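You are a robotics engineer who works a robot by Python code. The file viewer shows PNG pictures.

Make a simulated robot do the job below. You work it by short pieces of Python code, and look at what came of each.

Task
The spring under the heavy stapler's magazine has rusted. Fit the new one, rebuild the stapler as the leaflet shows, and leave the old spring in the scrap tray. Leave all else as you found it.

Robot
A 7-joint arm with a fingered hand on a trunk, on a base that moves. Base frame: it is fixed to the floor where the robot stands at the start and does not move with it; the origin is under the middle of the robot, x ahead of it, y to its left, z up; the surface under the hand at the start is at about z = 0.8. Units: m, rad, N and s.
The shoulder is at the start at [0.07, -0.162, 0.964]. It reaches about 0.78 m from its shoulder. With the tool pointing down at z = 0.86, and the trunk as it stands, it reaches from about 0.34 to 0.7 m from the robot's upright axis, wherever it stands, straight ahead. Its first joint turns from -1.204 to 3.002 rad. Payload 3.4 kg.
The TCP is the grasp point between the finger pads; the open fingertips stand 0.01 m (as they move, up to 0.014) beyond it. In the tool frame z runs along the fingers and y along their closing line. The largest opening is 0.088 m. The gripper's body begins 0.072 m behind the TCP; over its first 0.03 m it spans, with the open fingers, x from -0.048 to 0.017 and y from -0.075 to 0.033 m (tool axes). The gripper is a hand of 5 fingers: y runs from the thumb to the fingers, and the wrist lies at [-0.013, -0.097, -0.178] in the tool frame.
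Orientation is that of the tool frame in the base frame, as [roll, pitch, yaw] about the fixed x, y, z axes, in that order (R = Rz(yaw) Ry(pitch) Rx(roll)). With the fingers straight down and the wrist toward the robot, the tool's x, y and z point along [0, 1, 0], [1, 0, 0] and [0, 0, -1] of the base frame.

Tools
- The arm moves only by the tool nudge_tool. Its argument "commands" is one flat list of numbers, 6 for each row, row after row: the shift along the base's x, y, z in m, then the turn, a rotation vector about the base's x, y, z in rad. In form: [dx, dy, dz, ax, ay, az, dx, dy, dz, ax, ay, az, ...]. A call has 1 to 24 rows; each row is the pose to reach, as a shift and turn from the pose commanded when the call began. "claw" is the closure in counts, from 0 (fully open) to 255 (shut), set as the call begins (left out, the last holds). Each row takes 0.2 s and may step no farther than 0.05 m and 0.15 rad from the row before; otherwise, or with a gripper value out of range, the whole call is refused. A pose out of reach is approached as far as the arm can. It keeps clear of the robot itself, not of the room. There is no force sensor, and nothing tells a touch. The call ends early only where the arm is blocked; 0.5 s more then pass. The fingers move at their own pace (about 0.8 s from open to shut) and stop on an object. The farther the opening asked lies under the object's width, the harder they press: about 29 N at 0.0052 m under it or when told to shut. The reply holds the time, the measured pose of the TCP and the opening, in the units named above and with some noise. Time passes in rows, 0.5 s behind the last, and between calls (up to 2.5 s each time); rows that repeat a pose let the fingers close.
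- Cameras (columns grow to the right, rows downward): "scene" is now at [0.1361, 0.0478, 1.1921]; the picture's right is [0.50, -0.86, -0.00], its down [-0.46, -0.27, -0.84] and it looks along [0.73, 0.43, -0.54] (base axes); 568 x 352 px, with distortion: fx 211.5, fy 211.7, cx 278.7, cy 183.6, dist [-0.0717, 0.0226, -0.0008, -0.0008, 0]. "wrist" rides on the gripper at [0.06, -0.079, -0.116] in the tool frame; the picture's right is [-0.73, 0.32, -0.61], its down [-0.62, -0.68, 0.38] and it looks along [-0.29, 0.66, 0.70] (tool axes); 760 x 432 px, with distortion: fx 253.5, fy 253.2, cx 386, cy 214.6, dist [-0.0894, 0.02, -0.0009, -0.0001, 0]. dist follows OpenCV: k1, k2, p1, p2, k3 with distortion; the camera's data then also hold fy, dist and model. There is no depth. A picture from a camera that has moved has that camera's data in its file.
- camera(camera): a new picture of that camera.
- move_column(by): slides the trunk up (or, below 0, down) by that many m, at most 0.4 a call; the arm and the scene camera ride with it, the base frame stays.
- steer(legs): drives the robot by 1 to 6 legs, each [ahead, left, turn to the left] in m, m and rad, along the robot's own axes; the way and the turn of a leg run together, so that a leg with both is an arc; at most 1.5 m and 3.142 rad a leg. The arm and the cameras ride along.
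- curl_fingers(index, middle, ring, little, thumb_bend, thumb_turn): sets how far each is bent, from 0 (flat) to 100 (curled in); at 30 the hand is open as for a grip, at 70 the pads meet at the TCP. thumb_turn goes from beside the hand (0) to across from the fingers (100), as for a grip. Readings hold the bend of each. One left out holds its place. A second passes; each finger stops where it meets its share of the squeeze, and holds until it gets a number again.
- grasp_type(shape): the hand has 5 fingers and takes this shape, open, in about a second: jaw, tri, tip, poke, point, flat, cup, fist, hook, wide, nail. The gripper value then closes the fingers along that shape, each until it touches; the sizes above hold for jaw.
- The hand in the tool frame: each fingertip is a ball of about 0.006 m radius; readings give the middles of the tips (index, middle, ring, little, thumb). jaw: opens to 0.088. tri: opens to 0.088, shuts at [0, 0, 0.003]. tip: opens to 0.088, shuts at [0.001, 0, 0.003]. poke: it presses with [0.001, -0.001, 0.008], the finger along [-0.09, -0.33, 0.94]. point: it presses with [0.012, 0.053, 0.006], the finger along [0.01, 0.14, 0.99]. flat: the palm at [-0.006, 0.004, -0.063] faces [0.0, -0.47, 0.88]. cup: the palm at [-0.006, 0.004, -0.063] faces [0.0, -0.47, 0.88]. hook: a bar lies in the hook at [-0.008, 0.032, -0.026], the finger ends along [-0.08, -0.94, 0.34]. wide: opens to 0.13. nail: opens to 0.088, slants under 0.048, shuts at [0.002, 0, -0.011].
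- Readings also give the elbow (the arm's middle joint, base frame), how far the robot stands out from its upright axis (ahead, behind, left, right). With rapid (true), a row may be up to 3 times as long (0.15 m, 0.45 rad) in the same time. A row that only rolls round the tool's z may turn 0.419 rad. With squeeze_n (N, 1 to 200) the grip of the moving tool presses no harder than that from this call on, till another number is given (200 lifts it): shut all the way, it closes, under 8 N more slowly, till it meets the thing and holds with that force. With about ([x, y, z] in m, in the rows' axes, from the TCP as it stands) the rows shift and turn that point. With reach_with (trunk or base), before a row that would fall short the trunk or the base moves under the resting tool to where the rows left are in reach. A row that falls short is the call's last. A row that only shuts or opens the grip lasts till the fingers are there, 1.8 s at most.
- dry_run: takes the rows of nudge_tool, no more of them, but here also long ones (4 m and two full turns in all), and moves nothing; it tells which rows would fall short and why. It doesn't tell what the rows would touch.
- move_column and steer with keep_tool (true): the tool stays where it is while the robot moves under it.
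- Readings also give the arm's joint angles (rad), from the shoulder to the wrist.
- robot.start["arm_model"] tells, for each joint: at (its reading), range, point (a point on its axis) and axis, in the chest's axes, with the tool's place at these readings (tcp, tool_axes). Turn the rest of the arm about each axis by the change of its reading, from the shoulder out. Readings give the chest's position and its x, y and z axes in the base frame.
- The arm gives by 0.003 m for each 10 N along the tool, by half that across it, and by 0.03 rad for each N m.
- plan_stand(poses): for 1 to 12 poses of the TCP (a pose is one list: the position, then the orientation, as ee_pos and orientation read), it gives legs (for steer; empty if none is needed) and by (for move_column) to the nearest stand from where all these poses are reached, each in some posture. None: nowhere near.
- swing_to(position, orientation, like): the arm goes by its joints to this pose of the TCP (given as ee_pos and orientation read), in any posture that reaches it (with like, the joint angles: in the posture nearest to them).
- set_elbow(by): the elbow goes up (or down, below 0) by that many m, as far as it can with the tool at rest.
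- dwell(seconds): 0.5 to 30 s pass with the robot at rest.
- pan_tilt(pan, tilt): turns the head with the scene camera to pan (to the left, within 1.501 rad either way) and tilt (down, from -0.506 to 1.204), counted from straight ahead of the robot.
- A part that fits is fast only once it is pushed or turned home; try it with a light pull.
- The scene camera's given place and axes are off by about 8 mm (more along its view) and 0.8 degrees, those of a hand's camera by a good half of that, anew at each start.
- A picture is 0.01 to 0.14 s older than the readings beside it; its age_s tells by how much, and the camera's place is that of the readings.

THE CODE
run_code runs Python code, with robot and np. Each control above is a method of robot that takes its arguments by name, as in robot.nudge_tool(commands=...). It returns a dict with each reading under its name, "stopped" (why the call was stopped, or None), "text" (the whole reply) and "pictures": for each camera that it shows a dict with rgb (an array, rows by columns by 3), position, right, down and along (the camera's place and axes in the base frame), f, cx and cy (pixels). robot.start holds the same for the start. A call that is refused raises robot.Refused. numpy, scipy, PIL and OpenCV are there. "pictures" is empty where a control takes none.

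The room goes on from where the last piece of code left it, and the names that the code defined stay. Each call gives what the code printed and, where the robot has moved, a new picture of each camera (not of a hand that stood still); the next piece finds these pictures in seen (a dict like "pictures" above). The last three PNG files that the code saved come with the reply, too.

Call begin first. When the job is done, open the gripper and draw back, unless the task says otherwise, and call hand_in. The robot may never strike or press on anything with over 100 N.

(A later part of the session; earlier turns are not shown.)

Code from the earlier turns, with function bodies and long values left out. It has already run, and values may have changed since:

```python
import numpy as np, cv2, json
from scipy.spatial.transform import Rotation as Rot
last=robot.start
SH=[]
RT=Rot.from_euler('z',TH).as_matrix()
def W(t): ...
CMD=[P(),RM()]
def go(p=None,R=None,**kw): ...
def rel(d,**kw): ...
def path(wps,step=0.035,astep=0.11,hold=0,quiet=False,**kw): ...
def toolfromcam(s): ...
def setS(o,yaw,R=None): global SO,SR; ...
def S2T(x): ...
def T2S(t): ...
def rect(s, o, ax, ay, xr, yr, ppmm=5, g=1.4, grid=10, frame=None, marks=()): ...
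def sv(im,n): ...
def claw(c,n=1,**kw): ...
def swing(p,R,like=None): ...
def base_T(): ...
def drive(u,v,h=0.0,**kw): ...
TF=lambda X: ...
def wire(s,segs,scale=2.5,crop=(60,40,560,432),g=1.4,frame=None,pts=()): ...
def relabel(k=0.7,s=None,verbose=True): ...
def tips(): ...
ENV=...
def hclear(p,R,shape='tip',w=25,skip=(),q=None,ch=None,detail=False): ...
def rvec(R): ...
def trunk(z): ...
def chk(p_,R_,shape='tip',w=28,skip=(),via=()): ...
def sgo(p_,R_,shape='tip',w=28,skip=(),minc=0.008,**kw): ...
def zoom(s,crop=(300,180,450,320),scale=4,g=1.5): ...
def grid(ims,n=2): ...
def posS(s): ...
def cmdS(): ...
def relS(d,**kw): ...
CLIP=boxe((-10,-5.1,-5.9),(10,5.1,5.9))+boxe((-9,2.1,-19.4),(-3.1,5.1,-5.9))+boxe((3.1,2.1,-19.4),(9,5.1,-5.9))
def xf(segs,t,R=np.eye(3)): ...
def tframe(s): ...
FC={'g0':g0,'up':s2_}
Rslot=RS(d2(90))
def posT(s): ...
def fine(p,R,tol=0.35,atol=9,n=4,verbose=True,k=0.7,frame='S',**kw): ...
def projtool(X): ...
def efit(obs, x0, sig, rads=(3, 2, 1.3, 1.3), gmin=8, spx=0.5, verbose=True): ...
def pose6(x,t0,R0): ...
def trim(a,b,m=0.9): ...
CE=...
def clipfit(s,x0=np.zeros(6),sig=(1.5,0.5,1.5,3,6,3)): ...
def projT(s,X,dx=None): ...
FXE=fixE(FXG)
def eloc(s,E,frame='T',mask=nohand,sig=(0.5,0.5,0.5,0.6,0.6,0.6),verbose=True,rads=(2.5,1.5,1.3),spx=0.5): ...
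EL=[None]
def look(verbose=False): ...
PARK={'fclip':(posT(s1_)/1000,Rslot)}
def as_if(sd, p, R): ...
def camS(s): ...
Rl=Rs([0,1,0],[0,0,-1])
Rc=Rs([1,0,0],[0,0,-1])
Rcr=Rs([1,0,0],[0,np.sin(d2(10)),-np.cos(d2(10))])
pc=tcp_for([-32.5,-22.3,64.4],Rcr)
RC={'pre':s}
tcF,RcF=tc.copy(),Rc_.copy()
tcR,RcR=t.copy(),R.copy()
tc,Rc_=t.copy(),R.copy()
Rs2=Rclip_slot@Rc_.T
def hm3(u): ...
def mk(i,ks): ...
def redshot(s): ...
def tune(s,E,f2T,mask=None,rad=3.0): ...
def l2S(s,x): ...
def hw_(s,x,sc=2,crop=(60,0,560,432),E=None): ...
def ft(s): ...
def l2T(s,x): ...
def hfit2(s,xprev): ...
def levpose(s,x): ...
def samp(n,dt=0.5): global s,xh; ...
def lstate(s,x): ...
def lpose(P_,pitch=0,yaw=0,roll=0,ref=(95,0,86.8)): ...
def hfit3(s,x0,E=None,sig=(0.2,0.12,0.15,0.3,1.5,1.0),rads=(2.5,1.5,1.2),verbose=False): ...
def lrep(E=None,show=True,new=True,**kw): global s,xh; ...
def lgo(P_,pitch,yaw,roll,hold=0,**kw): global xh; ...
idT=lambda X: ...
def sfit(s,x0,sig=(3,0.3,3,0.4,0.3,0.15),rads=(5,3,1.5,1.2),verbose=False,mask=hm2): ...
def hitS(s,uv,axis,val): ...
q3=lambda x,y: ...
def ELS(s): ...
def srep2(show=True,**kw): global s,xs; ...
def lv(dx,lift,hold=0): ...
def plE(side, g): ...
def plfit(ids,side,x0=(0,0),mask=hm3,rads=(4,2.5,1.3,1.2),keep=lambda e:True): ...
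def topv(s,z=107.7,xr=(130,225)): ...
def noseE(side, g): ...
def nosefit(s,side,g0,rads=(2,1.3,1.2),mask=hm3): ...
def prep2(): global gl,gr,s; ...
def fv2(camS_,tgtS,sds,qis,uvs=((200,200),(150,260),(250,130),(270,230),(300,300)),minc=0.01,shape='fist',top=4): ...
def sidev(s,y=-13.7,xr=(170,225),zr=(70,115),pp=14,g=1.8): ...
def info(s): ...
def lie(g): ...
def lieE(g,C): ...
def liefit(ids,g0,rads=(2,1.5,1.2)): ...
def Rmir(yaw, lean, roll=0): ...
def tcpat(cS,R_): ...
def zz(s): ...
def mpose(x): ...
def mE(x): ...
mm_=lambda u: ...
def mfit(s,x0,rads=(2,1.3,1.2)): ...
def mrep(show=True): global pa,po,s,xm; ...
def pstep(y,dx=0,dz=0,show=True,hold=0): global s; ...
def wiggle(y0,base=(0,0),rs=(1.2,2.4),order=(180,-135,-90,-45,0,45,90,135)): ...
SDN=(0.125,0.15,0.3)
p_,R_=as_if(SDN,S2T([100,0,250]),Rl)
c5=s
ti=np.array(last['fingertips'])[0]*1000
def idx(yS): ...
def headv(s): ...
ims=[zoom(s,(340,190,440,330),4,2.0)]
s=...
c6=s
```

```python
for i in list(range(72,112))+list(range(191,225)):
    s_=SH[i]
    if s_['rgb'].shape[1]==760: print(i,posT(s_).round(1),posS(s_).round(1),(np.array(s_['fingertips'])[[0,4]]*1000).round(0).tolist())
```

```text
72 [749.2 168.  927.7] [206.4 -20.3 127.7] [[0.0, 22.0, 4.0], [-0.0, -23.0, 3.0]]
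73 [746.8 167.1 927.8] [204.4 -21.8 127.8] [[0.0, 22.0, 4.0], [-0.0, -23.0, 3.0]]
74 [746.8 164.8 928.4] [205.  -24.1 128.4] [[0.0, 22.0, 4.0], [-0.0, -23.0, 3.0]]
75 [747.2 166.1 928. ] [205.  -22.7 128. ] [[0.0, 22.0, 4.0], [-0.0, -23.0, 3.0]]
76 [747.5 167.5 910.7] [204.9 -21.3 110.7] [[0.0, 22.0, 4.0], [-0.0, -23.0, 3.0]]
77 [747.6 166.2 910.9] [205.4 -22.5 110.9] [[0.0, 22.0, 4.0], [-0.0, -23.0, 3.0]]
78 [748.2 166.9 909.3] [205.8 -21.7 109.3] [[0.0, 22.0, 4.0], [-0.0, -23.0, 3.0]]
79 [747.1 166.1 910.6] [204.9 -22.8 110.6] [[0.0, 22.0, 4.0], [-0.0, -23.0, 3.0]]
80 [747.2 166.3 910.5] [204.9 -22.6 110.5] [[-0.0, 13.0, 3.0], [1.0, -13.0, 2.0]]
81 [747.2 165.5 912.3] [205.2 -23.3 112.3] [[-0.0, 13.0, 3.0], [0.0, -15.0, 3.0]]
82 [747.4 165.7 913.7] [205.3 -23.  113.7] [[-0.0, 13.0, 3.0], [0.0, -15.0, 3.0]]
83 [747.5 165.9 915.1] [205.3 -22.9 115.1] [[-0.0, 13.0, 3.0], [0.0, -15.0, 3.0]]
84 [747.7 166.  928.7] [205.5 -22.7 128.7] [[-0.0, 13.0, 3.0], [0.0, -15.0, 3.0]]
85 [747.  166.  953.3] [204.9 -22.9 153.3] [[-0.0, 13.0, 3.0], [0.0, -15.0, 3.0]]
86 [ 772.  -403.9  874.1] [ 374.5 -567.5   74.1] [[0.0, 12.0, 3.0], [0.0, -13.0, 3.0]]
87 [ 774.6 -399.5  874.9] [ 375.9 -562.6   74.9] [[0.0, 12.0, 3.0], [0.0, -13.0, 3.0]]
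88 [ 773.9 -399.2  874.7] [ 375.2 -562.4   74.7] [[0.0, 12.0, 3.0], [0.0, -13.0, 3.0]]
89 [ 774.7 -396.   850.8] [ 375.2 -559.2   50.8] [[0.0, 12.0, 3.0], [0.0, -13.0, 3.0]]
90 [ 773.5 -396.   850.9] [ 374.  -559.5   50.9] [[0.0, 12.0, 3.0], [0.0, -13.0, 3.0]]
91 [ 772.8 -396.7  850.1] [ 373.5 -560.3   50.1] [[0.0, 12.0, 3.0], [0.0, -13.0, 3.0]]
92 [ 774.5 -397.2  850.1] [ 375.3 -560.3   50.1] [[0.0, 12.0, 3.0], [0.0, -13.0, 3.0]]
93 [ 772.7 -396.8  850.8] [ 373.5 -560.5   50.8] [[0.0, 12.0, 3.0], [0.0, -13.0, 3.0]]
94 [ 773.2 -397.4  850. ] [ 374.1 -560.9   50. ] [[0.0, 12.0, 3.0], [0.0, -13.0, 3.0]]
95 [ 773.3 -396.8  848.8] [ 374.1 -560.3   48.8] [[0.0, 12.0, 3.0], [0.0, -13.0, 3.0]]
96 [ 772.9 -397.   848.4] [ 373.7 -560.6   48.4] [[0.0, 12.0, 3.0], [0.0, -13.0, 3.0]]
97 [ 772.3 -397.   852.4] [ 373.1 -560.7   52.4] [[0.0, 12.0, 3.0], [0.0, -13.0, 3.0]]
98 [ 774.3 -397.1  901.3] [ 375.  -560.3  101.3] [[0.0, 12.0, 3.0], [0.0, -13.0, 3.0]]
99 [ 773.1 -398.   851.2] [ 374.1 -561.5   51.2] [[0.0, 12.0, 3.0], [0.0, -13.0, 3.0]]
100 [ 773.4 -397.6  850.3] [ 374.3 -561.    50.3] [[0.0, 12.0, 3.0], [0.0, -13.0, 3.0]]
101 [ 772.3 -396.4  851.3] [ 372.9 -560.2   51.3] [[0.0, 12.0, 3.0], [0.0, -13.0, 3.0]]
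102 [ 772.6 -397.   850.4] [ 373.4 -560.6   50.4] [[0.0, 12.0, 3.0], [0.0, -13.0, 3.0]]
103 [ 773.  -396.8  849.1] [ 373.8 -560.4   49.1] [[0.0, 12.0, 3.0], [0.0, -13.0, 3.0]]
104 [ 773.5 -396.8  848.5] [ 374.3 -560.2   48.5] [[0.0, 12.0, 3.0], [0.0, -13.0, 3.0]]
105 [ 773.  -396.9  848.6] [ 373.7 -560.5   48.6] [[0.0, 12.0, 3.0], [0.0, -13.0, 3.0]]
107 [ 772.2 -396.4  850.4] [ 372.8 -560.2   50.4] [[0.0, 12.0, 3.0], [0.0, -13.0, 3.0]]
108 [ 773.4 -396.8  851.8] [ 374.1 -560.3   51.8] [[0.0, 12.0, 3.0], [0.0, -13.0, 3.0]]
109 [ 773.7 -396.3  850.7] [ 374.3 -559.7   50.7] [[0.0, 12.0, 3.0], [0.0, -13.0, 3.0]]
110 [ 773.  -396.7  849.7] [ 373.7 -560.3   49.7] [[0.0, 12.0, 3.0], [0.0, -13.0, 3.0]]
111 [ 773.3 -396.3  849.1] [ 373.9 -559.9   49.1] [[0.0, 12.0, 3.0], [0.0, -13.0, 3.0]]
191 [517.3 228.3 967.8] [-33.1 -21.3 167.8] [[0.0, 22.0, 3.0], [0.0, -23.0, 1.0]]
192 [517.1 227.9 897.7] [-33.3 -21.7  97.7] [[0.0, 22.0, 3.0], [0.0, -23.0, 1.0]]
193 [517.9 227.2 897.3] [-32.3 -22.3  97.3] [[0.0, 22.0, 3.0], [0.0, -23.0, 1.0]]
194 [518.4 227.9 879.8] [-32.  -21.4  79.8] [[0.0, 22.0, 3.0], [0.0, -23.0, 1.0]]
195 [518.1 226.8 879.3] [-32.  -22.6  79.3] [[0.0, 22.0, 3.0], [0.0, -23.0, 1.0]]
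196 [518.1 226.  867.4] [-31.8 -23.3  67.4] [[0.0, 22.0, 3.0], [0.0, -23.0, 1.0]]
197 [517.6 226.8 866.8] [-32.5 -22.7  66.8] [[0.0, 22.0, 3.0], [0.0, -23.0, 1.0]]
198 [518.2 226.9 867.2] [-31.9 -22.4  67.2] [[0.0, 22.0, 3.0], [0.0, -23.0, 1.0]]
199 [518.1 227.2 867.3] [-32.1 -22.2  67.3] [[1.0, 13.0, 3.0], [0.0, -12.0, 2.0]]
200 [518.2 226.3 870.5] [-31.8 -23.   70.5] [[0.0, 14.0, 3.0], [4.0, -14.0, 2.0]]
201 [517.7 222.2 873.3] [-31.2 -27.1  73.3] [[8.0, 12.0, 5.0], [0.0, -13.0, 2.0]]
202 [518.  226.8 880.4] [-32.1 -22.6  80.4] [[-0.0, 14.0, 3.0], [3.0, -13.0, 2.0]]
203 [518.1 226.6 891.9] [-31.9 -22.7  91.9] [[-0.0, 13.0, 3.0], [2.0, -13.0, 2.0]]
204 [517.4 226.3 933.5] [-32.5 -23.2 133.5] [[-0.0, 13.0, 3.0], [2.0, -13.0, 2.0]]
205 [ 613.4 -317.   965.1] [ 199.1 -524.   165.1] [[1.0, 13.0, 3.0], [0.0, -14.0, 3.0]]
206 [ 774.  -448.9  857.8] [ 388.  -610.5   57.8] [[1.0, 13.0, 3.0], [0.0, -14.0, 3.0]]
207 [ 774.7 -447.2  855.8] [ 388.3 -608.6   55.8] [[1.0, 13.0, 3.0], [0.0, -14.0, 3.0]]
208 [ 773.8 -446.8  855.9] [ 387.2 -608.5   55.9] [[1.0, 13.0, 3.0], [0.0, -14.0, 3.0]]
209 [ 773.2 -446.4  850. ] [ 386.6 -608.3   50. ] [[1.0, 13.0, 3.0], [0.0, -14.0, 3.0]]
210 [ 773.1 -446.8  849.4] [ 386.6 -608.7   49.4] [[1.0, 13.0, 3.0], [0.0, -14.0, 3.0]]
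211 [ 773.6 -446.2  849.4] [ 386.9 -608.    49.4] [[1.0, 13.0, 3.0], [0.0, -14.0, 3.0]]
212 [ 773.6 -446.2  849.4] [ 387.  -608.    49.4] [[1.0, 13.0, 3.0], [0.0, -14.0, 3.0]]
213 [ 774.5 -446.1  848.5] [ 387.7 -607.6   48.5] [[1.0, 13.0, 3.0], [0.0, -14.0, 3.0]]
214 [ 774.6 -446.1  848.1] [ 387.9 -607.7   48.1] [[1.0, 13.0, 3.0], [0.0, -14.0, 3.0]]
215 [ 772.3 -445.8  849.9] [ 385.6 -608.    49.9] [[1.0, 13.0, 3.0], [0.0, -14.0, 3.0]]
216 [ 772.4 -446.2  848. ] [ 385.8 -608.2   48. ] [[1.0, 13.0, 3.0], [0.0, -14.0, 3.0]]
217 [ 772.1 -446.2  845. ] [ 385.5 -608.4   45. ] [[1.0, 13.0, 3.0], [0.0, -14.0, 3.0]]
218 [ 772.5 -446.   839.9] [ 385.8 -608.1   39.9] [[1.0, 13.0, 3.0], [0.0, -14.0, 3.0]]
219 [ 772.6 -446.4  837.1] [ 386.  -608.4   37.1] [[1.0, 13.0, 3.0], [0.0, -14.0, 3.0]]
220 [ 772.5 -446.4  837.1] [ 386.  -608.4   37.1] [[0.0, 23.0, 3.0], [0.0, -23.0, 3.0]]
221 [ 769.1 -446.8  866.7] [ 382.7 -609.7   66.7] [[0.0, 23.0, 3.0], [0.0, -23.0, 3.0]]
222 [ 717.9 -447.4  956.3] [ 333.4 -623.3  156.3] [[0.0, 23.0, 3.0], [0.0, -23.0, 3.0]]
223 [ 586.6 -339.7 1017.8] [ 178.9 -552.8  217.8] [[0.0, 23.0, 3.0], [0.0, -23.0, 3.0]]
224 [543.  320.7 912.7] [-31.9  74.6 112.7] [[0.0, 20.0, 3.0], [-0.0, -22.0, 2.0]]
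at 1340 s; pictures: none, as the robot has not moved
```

```python
claw(160,3)
sgo(S2T([150,30,210]),Rl,'tip',34); sgo([0.62,0.2,1.02],Rl,'tip',34)
drive(0.10,-0.52,0.3); drive(0.135,-0.52,0.68); trunk(1.19)
sgo([0.68,-0.38,0.97],Rslot,'tip',34); EL[0]=lambda s:eloc(s,FXE,verbose=False)
ids=[]
for p_ in ([0.755,-0.385,0.885],[0.785,-0.375,0.872],[0.774,-0.3963,0.862]):
    sgo(p_,Rslot,'tip',34,hold=1); s=look(True); ids.append(s['id'])
def cpose(x,t0,R0): return np.array(t0)+x[:3],Rot.from_rotvec(np.radians(x[3:6])).as_matrix()@R0
tF0=np.array([774.1,-396.3,837.3])+Rslot@tcF-[0,0,1.5]; RF0=Rslot@RcF; print(tF0,RF0.round(2))
sv(grid([wire(SH[i],xf(CLIP[:6],tF0,RF0),7,tuple(projT(SH[i],[tF0])[0].astype(int)-40)+tuple(projT(SH[i],[tF0])[0].astype(int)+40),1.6,frame=TF) for i in ids],3),'a')
```

```text
at T [0.7059 0.2315 1.0109] err mm(T) [-1.6  0.3  0.9] ang [ 0.001  0.001 -0.004] w 0.0314 q [1.443, 0.66, -1.567, 1.384, 1.71, -0.866, -0.38]
at T [0.6148 0.1992 1.0193] err mm(T) [-5.2 -0.8 -0.7] ang [ 0.002 -0.002 -0.004] w 0.0314 q [1.47, 0.895, -1.625, 1.89, 1.478, -0.819, -0.017]
base [ 0.095 -0.517  0.286] stopped None tcp [ 0.5938 -0.4708  1.0195]
base [ 0.139 -0.518  0.679] stopped None tcp [ 0.577  -0.2861  1.0194]
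chest 1.1899 tcp [ 0.5777 -0.287   0.9566] None
at T [ 0.677  -0.3793  0.971 ] err mm(T) [-3.   0.7  1. ] ang [-0.002  0.003  0.003] w 0.0314 q [1.428, 1.136, -1.524, 1.716, 1.742, -0.892, -0.407]
at T [ 0.7532 -0.385   0.8854] err mm(T) [-1.8  0.   0.4] ang [-0.002  0.003  0.003] w 0.0314 q [1.271, 0.963, -1.518, 1.215, 1.972, -0.85, -0.876]
loc 656 n 93 / 140 med 0.53 shift [-0.1  0.1 -0.1]
at T [ 0.7848 -0.3749  0.8718] err mm(T) [-0.2  0.1 -0.2] ang [-0.004  0.003  0.003] w 0.0314 q [1.239, 0.827, -1.459, 0.922, 2.04, -0.932, -1.052]
loc 657 n 84 / 111 med 0.41 shift [-0.4  0.   0.1]
at T [ 0.7735 -0.3967  0.8618] err mm(T) [-0.5 -0.4 -0.2] ang [-0.004  0.001  0.003] w 0.0314 q [1.197, 0.913, -1.454, 1.044, 2.028, -0.887, -1.031]
loc 658 n 94 / 127 med 0.39 shift [-0.3  0.4  0. ]
[ 773.0437 -395.9362  832.6597] [[-0. -1. -0.]
 [ 1. -0.  0.]
 [-0. -0.  1.]]
at 1356 s; pictures: scene, wrist, a.png
```

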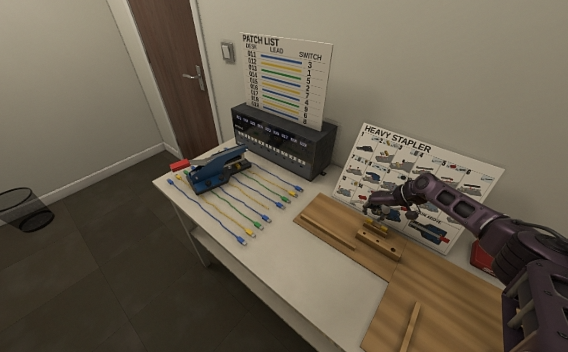

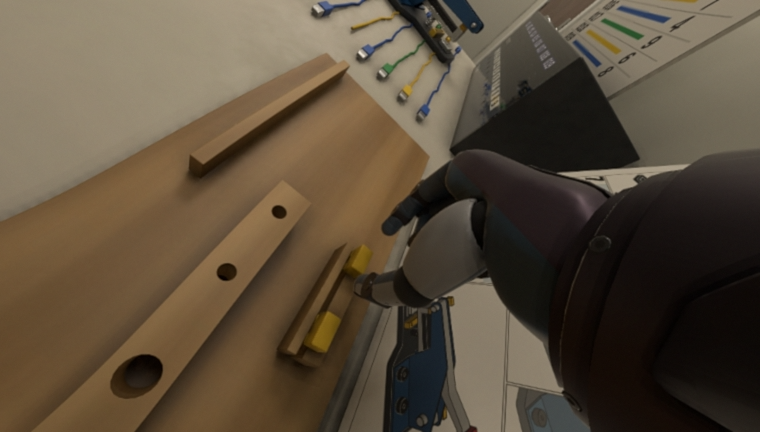

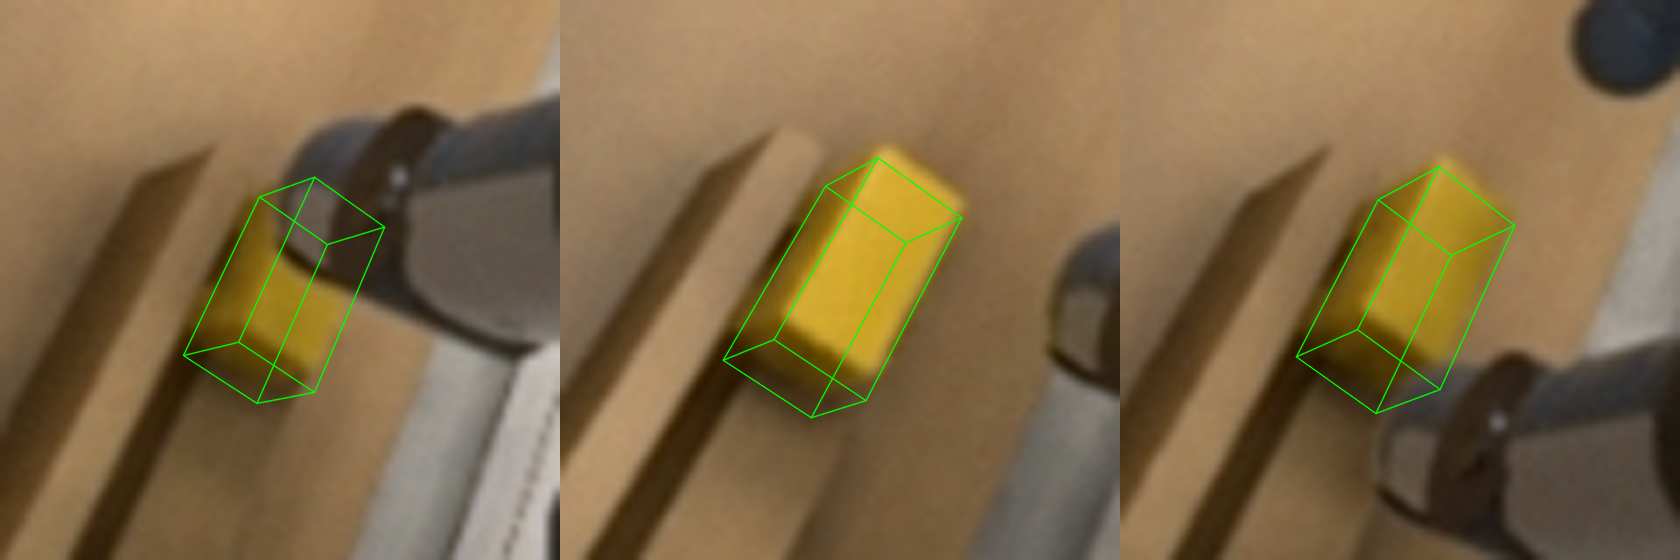

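```python
HB=np.array([trim((10,5.1,5.9),(10,-5.1,5.9)),trim((10,-5.1,5.9),(-10,-5.1,5.9)),trim((-10,5.1,5.9),(-10,-5.1,5.9)),trim((10,5.1,5.9),(10,5.1,-5.9)),trim((10,5.1,-5.9),(-10,5.1,-5.9)),trim((-10,5.1,-5.9),(-10,-5.1,-5.9)),trim((-10,-5.1,5.9),(-10,-5.1,-5.9))],float)
def slotfit(ids,t0,R0,x0=(0,2,0,0,0,0)):
    def X(x): t,R=cpose(x,t0,R0); return HB.reshape(-1,3)@R.T+t
    x=efit([(SH[i],(lambda s:lambda x:projT(s,X(x)).reshape(-1,2,2))(SH[i]),hm3) for i in ids],x0,(1,2,1,1,2,1),rads=(2,1.3,1.2),gmin=4); t,R=cpose(x,t0,R0)
    return t,R,[wire(SH[i],xf(CLIP[:6],t,R),7,tuple(projT(SH[i],[t0])[0].astype(int)-40)+tuple(projT(SH[i],[t0])[0].astype(int)+40),1.6,frame=TF) for i in ids]
sgo([0.80,-0.40,0.875],Rslot,'tip',34,hold=1); s=look(True); ids=[657,658,s['id']]
tF1,RF1,ims=slotfit(ids,tF0,RF0); print(tF1)
pk=(tF1-Rslot@np.array([0.5,0,2.6]))/1000; print(pk,hclear(pk,Rslot,'tip',34,detail=True,skip=('clip1',)))
s=fine(pk+[0,0,0.02],Rslot,tol=0.6,n=2,frame='T'); s=fine(pk,Rslot,tol=0.4,n=4,frame='T'); FC['spre']=s
sv(grid(ims,3),'a'); sv(grid([zoom(SH[79],(330,200,430,310),6,1.8),zoom(s,(330,200,430,310),6,1.8)]),'b')
```

```text
at T [ 0.8003 -0.3994  0.8774] err mm(T) [0.3 0.6 2.4] ang [-0.002  0.003  0.004] w 0.0314 q [1.23, 0.84, -1.412, 0.836, 2.063, -1.002, -1.143]
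loc 659 n 65 / 102 med 0.49 shift [-0.9 -0.1 -0.4]
fit [-0.06  2.19 -0.64  0.29 -1.52 -0.33] sd [0.17 0.29 0.58 0.66 1.05 0.62] n 102 med 0.16
[ 772.9875 -393.748   832.0185]
[ 0.7735 -0.3937  0.8346] {'slot': np.float64(-0.9), 'clip2': np.float64(4.9), 'board': np.float64(18.1), 'table': np.float64(23.1)}
 fine 660 n 78 errT [-2.22  0.41  0.25] [-2.   1.6  3.9]
 fine 661 n 73 errT [-0.13  0.11  0.4 ] [-1.3  3.7  3.8]
 fine 662 n 65 errT [ 0.18 -0.42  2.47] [-2.3  1.9  5. ]
 fine 663 n 60 errT [0.14 0.3  2.35] [-3.6  0.3  3.4]
 fine 664 n 64 errT [ 0.1  -0.04  2.21] [-5.1 -0.4  2.8]
 fine 665 n 67 errT [ 0.36 -0.3   2.04] [-7.9 -0.5  2.3]
at 1361 s; pictures: scene, wrist, a.png, b.png
```

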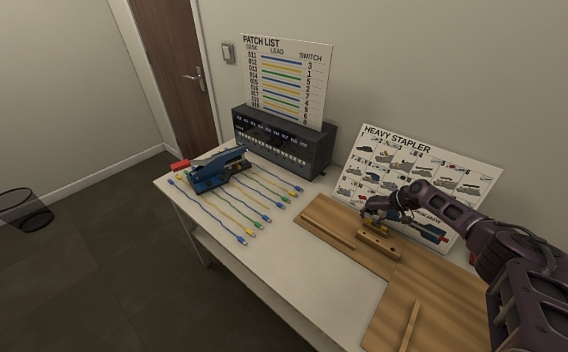

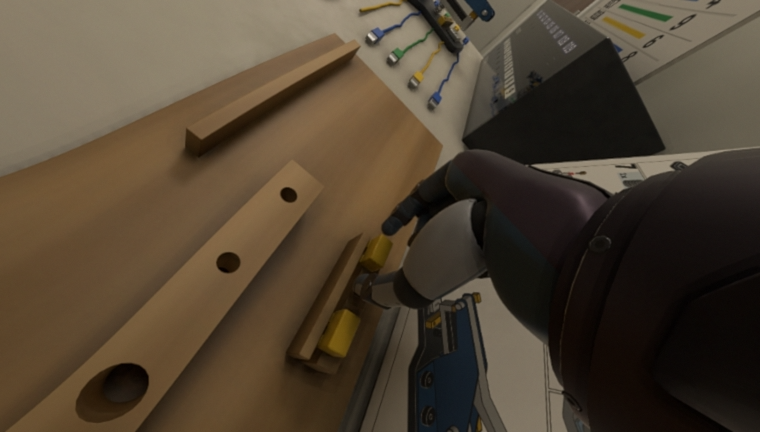

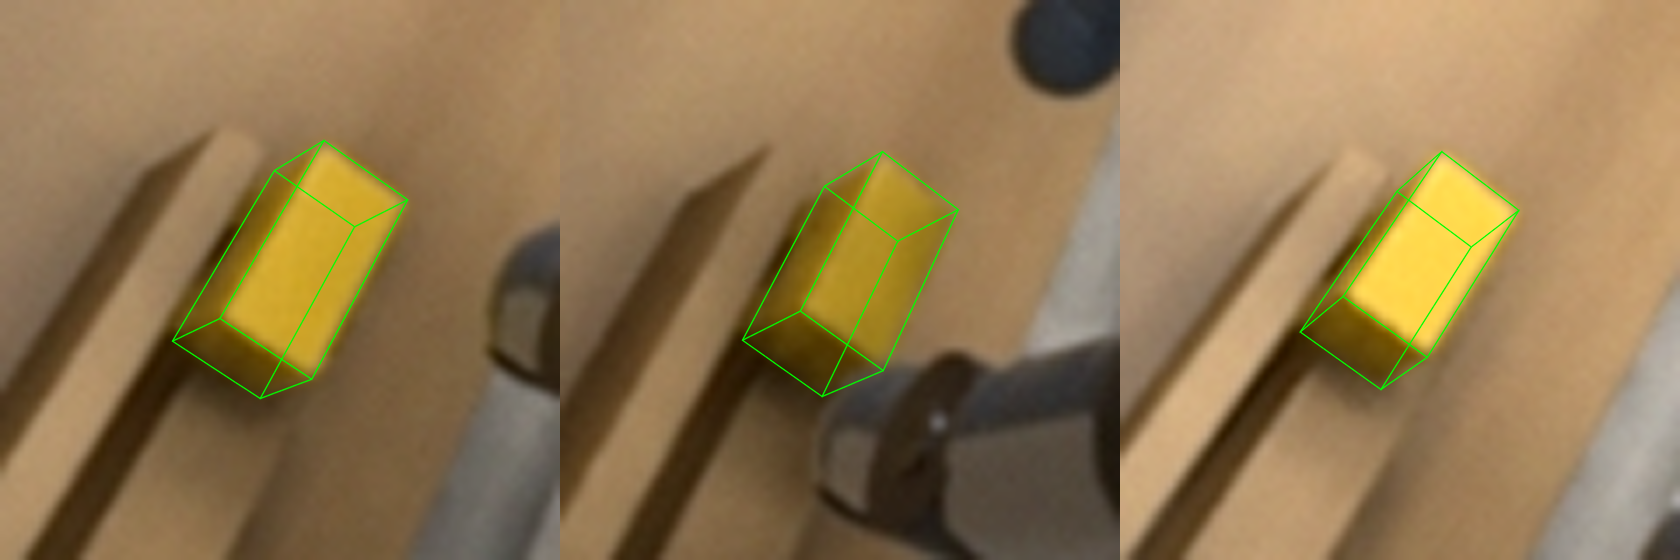

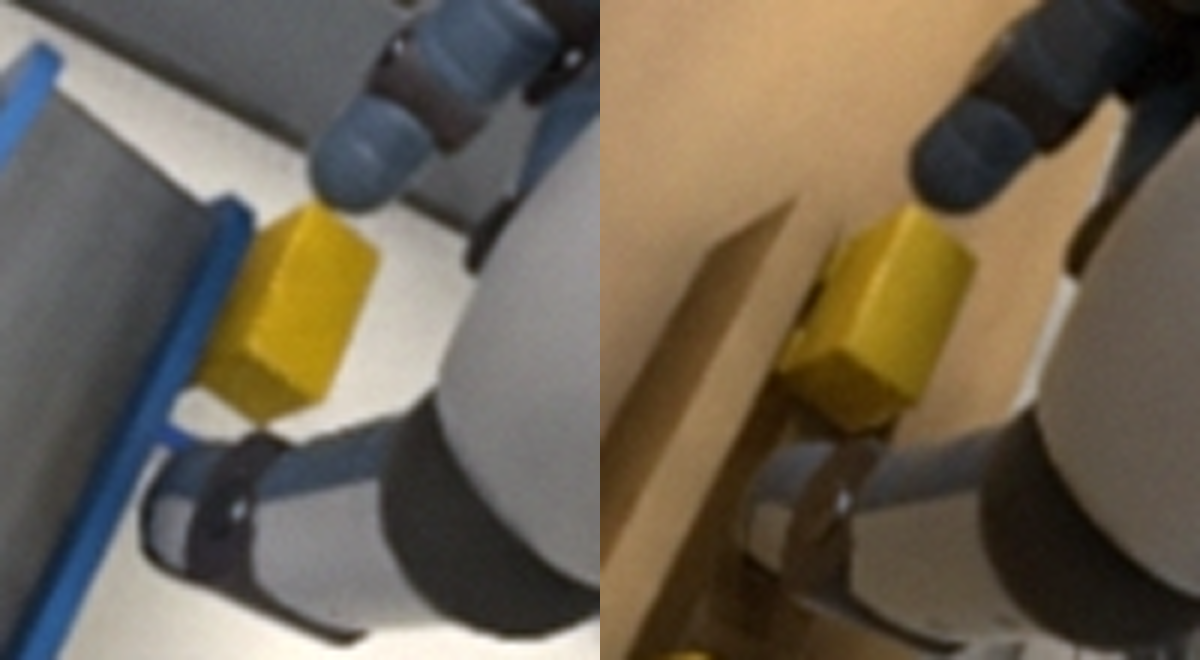

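```python
rel([0,0,0.009],hold=1); s=look(); relabel(1.0,s); print(posT(s))
pk=np.array([0.7735,-0.3937,0.8374]); s=fine(pk+[0,0,0.0012],Rslot,tol=0.5,n=2,frame='T'); go(pk,Rslot,quiet=True,hold=1); s=look(); print(posT(s)); FC['spre']=s
claw(190,3); claw(255,6,squeeze_n=14); s=look(); tips(); ims=[zoom(FC['spre'],(330,200,430,310),5,1.8),zoom(s,(330,200,430,310),5,1.8)]
path([(CMD[0]+W([0,0,0.02]),CMD[1])],step=0.005,quiet=True); rel([0,0,0.03],hold=1); s=look(); tips(); FC['held']=s
tc,Rc_=tcF.copy(),RcF.copy(); t,R=clipfit(s,np.array([0,0,1.5,0,0,0.])); print(t,R.round(3))
ims+=[zoom(FC['up'],(330,200,430,310),5,1.8),wire(s,xf(CLIP,t,R),5,(330,200,430,310),1.8,frame=tframe(s))]
sv(grid(ims,4),'a')
```

```text
at T [ 0.775  -0.3941  0.8376] err mm(T) [ 1.5 -0.3 -6. ] ang [-0.005  0.002  0.004] w 0.0308 q [1.157, 0.862, -1.456, 0.955, 2.063, -0.869, -1.103]
relabel [ 0.8 -0.3 -6.5] [-5.5  3.5  4.6]
[ 774.2645 -394.0466  837.0855]
 fine 667 n 71 errT [ 0.14 -0.06  0.26] [ 4.  -4.  -0.6]
[ 773.4521 -393.9507  837.3359]
w 0.0184 tips [[1.5, 13.6, 3.4], [-7.0, -1.7, -48.3], [-20.7, -3.5, -53.6], [-30.7, -5.5, -59.4], [0.3, -12.9, 1.1]]
at T [ 0.7741 -0.3936  0.8857] err mm(T) [ 0.6  0.1 -1.7] ang [ 0.004 -0.005 -0.001] w 0.0184 q [1.243, 0.937, -1.452, 1.098, 1.997, -0.906, -0.969]
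w 0.0184 tips [[1.5, 13.6, 3.4], [-7.0, -1.7, -48.3], [-20.7, -3.5, -53.6], [-30.7, -5.5, -59.4], [1.2, -13.3, 1.8]]
fit [ 0.39  0.12  1.34 -0.9  -1.   -1.69] sd [0.27 0.43 0.57 1.53 0.61 1.  ] n 57 med 0.13
   leg end (tool) [ 4.68  0.68 23.95]
[1.4494 0.4856 4.482 ] [[ 0.031  0.999  0.019]
 [ 0.999 -0.031 -0.016]
 [-0.015  0.019 -1.   ]]
at 1367 s; pictures: scene, wrist, a.png
```

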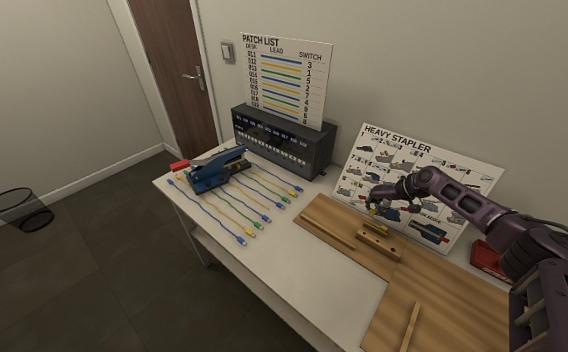

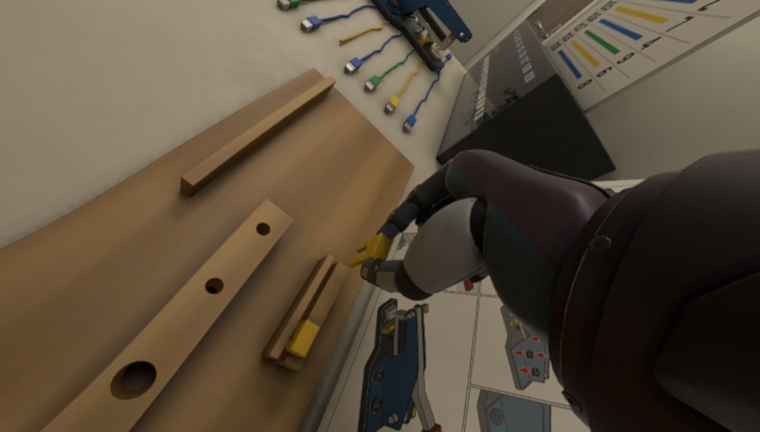

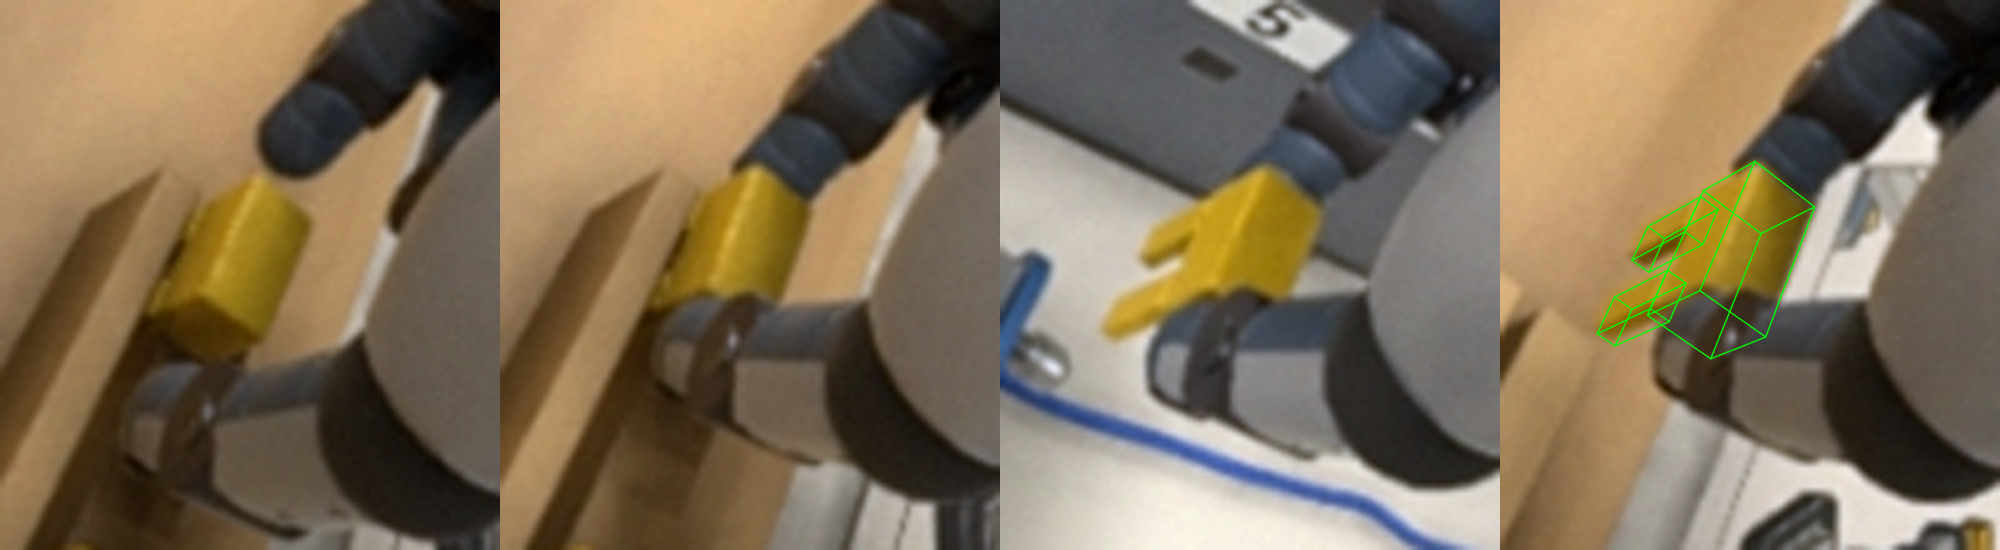

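```python
tcH,RcH=t.copy(),R.copy(); ENV.pop('clip1',None); EL[0]=None
sgo([0.74,-0.39,0.96],Rslot,'tip',20); sgo([0.62,-0.35,1.03],Rslot,'tip',20)
drive(0.09,-0.5,0.68); drive(0.09,-0.5,0.0); trunk(1.30)
SDC=(0.12,0.30,0.0); p_,R_=as_if(SDC,S2T([150,-22,240]),Rc); print(p_,chk(p_,R_,'tip',20))
sgo(p_,R_,'tip',20); drive(0.09,0.30,0.0); drive(0.12,0.30,0.0)
sgo(S2T([204.7,-23,175]),Rc,'tip',20); sgo(S2T([204.7,-23,153]),Rc,'tip',20,hold=1); s=look(True); tips()
tc,Rc_=tcH,RcH; t,R=clipfit(s,sig=(1,0.4,0.6,2,5,2)); print(t,R.round(3))
sv(grid([zoom(FC['up'],(310,200,430,310),6,1.8),wire(s,xf(CLIP,t,R),6,(310,200,430,310),1.8,frame=tframe(s))]),'a')
```

```text
at T [ 0.7405 -0.3898  0.9595] err mm(T) [ 0.5  0.2 -0.5] ang [ 0.004 -0.005  0.001] w 0.0184 q [1.401, 1.063, -1.497, 1.405, 1.895, -0.944, -0.695]
at T [ 0.6199 -0.3493  1.0304] err mm(T) [-0.1  0.7  0.4] ang [ 0.005 -0.01  -0.003] w 0.0184 q [1.52, 1.107, -1.473, 1.946, 1.595, -0.979, -0.061]
base [ 0.09  -0.503  0.682] stopped None tcp [ 0.5719 -0.3328  1.0311]
base [ 0.091 -0.503 -0.027] stopped None tcp [ 0.57   -0.6841  1.0314]
chest 1.3001 tcp [ 0.5689 -0.6853  1.1304] None
[ 0.6619 -0.6376  1.04  ] ((np.float64(0.21618263029514428), 'rail1'), np.float64(0.3293758254044128), array([ 1.7477,  0.5441, -2.1231,  1.7074,  0.9383, -1.0735,  1.7105]))
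at T [ 0.6621 -0.6367  1.0418] err mm(T) [0.2 0.9 1.8] ang [ 0.002  0.003 -0.002] w 0.0189 q [1.452, 0.63, -1.682, 1.709, 0.794, -1.311, 1.501]
base [0.088 0.304 0.   ] stopped None tcp [0.6654 0.1873 1.0417]
base [ 0.122  0.303 -0.001] stopped None tcp [0.6964 0.1826 1.0425]
at T [0.7469 0.1665 0.9733] err mm(T) [ 0.1  0.6 -1.7] ang [0.001 0.003 0.002] w 0.0164 q [1.367, 0.513, -1.766, 1.34, 0.782, -1.044, 1.412]
at T [0.7472 0.1672 0.9499] err mm(T) [ 0.3  1.2 -3.1] ang [0.002 0.    0.002] w 0.017 q [1.318, 0.49, -1.768, 1.288, 0.744, -1.005, 1.426]
loc 671 n 121 / 155 med 0.26 shift [0.4 0.3 0.5]
w 0.017 tips [[2.8, 14.3, 3.9], [-7.0, -1.7, -48.3], [-20.7, -3.5, -53.6], [-30.7, -5.5, -59.4], [-0.5, -12.9, 1.0]]
fit [-0.73 -0.09  0.12  2.51  2.47 -4.94] sd [0.21 0.31 0.41 1.13 0.58 1.02] n 59 med 0.34
   leg end (tool) [ 4.76 -0.57 23.89]
[0.7231 0.3988 4.6008] [[ 0.117  0.993 -0.024]
 [ 0.993 -0.117  0.029]
 [ 0.026 -0.027 -0.999]]
at 1387 s; pictures: scene, wrist, a.png
```

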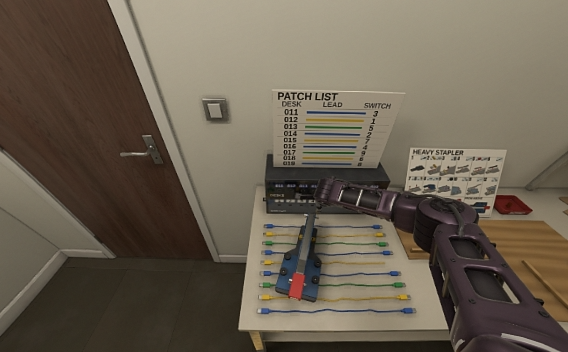

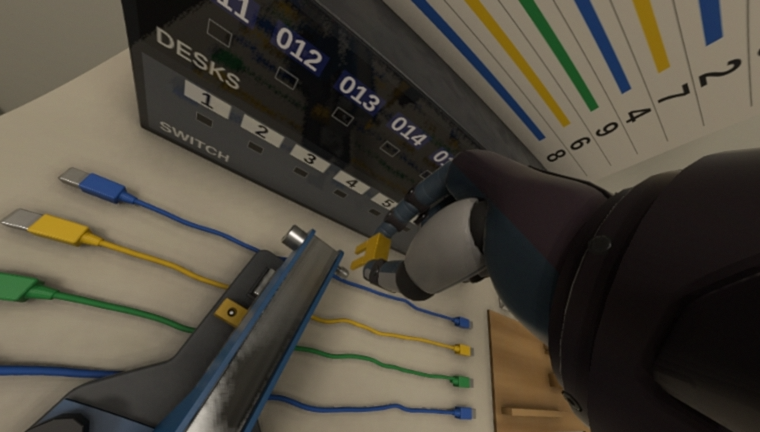

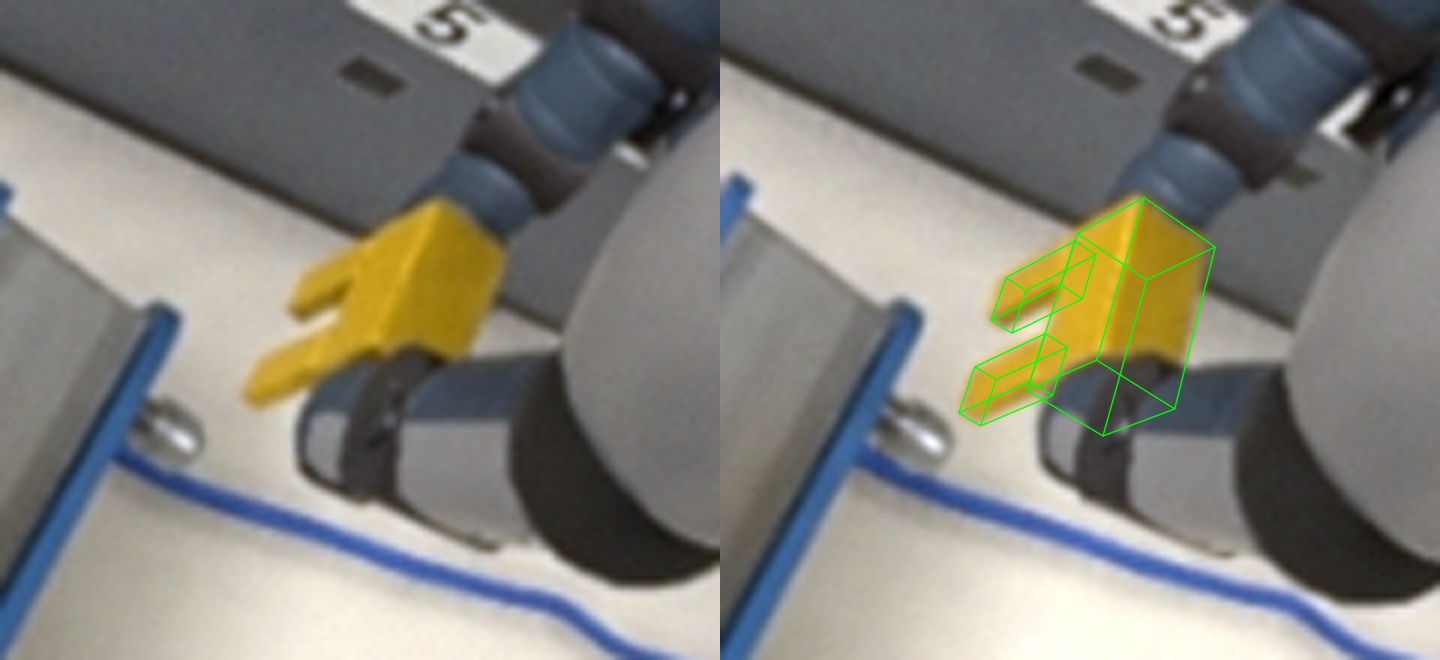

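```python
sU=FC['up']
CE0=np.vstack([CE,np.array([trim((10,-5.1,5.9),(-6,-5.1,5.9))],float)[:0]])
tU,RU=tcF.copy(),RcF.copy(); tc,Rc_=tU,RU; tU,RU=clipfit(sU,sig=(0.5,0.3,0.5,1,2,1)); print(tU,RU.round(3))
fU=lambda X:tframe(sU)(np.array(X,float)@RU.T+tU)*1000
CEt=tune(sU,CE,fU,rad=1.5)
def cfit(s,t0,R0,sig=(1,0.5,0.7,2,5,3),rads=(2.5,1.5,1.2,1.2),mask=None,verbose=False):
    def fn(x): t,R=pose6(x,t0,R0); return projtool(CEt.reshape(-1,3)@R.T+t).reshape(-1,2,2)
    x=efit([(s,fn,mask)],np.zeros(6),sig,rads=rads,gmin=5,verbose=verbose); return pose6(x,t0,R0)
R00=np.array([[0,1.,0],[1,0,0],[0,0,-1]])
def cang(R): return np.degrees(rvec(R@R00.T)).round(1)
tc,Rc_=cfit(s,t,R,verbose=True); tc,Rc_=cfit(s,tc,Rc_,verbose=True); print(tc,cang(Rc_),'ref',tU,cang(RU))
def wE(s,t,R,crop=(320,210,420,300),sc=7): return wire(s,list((CEt.reshape(-1,3)@R.T+t).reshape(-1,2,3)),sc,crop,1.8,frame=tframe(s))
sv(grid([wE(sU,tU,RU),wE(s,tc,Rc_)]),'a')
def neckv(s,x0=204.7,z=95.6): return rect(s,np.array([0,0,z]),np.array([1.,0,0]),np.array([0,1.,0]),(x0-12,x0+12),(-32,-8),22,grid=2,g=1.7)
print(camS(s),camS(sU),camS(c6)); sv(grid([neckv(sU),neckv(s),neckv(c6)],3),'b')
```

```text
fit [-0.4   0.02 -0.15  0.25  0.67 -0.04] sd [0.16 0.24 0.32 0.81 0.53 0.71] n 61 med 0.29
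   leg end (tool) [ 4.45  0.28 22.36]
[0.6543 0.381  2.9938] [[ 0.002  1.    -0.01 ]
 [ 1.    -0.002  0.005]
 [ 0.005 -0.01  -1.   ]]
fit [ 0.08  0.16  0.05  0.21  0.09 -2.25] sd [0.22 0.36 0.46 1.07 0.5  0.97] n 67 med 0.18
fit [-0.05  0.1   0.1   0.02  0.   -0.27] sd [0.22 0.36 0.46 1.07 0.51 0.97] n 67 med 0.17
[0.7481 0.6555 4.7487] [ 1.8  1.5 -9.2] ref [0.6543 0.381  2.9938] [ 0.3  0.6 -0.1]
[119.0475  36.8679 268.5161] [119.1762  35.6351 271.4713] [155.9943 -15.3937 259.4615]
at 1387 s; pictures: a.png, b.png
```

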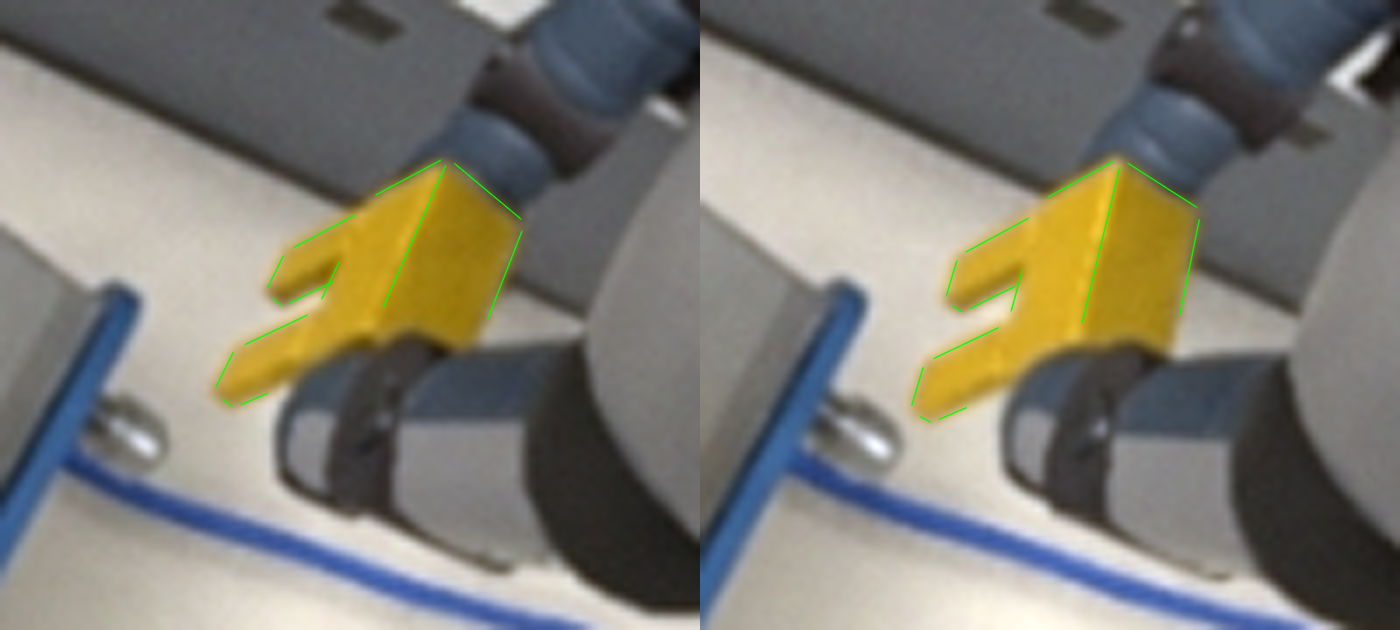

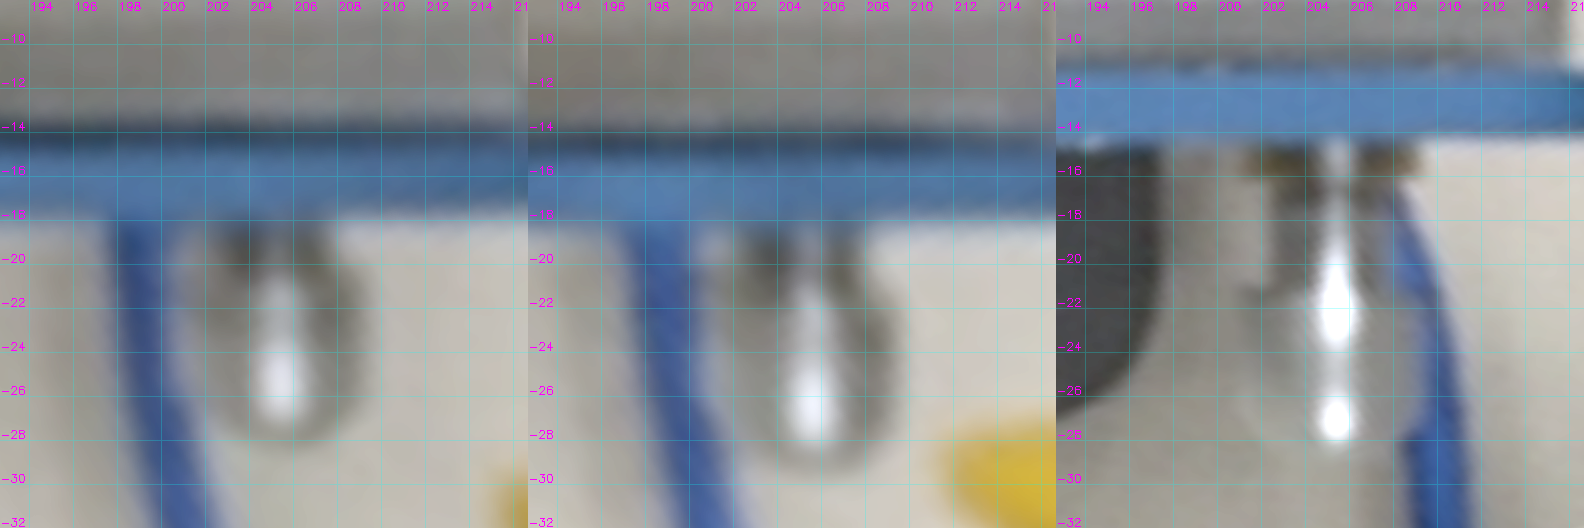

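```python
def cgoal(c,t,R): Rt=SR@R.T; return S2T(c)-Rt@t/1000,Rt
CM=[None]
def crep(show=True,mask=None,upd_=True,sig=(0.8,0.4,0.7,2,5,3)):
    global s,tc,Rc_
    s=look(); t,R=cfit(s,tc,Rc_,sig=sig,rads=(2,1.3,1.2),mask=mask)
    if upd_: tc,Rc_=t,R
    f_=lambda X:T2S(tframe(s)(np.array(X,float)@R.T+t)); RS_=SR.T@RT.T@toolfromcam(s)[1]@R
    print(s['id'],'head',f_([0,0,0]).round(1),'legs',f_([0,3.6,-19.4]).round(1),'ang',np.degrees(rvec(RS_)).round(1),'| inhand',t.round(1),cang(R),'tcp-cmd',(posS(s)-cmdS()).round(1),(np.array(last['fingertips'])[[0,4]]*1000).round(0).tolist())
    if show: ims.append(wE(s,t,R,(325,215,415,305),5.5))
    return f_([0,0,0]),f_([0,3.6,-19.4])
ims=[]
p_,R_=cgoal([205.3,-22.2,130],tc,Rc_); sgo(p_,R_,'tip',20,minc=0.004,hold=1); crep()
p_,R_=cgoal([205.3,-22.2,122],tc,Rc_); s=fine(p_,R_,tol=0.3,n=4); crep()
sv(grid(ims,2),'a')
```

```text
at T [0.7469 0.1665 0.9325] err mm(T) [ 0.3  0.2 -2.2] ang [ 0.005 -0.001 -0.004] w 0.0172 q [1.271, 0.428, -1.759, 1.234, 0.66, -1.119, 1.597]
672 head [204.9 -21.2 128.2] legs [205.3 -17.1 108.9] ang [ 1.6 -0.4 -4.2] | inhand [1.7 0.7 5.3] [ 1.6  2.7 -5.3] tcp-cmd [-0.6  0.1 -1.3] [[3.0, 14.0, 4.0], [1.0, -13.0, 1.0]]
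 fine 673 n 122 errS [-0.44 -0.16 -1.12] [-3.2  1.2 -0.4]
 fine 674 n 129 errS [ 0.48 -0.11 -0.03] [-1.7  0.5 -1.5]
 fine 675 n 126 errS [0.53 0.03 0.09] [-1.8  0.4 -1.2]
 fine 676 n 130 errS [0.5  0.07 0.09] [-1.8  0.6 -1.3]
677 head [205.9 -21.4 121.8] legs [206.4 -18.2 102.3] ang [-1.1 -1.  -2.4] | inhand [2.4 0.7 5.5] [ 0.6  1.7 -3. ] tcp-cmd [0.5 0.1 0.1] [[3.0, 14.0, 4.0], [3.0, -13.0, 2.0]]
at 1390 s; pictures: scene, wrist, a.png
```

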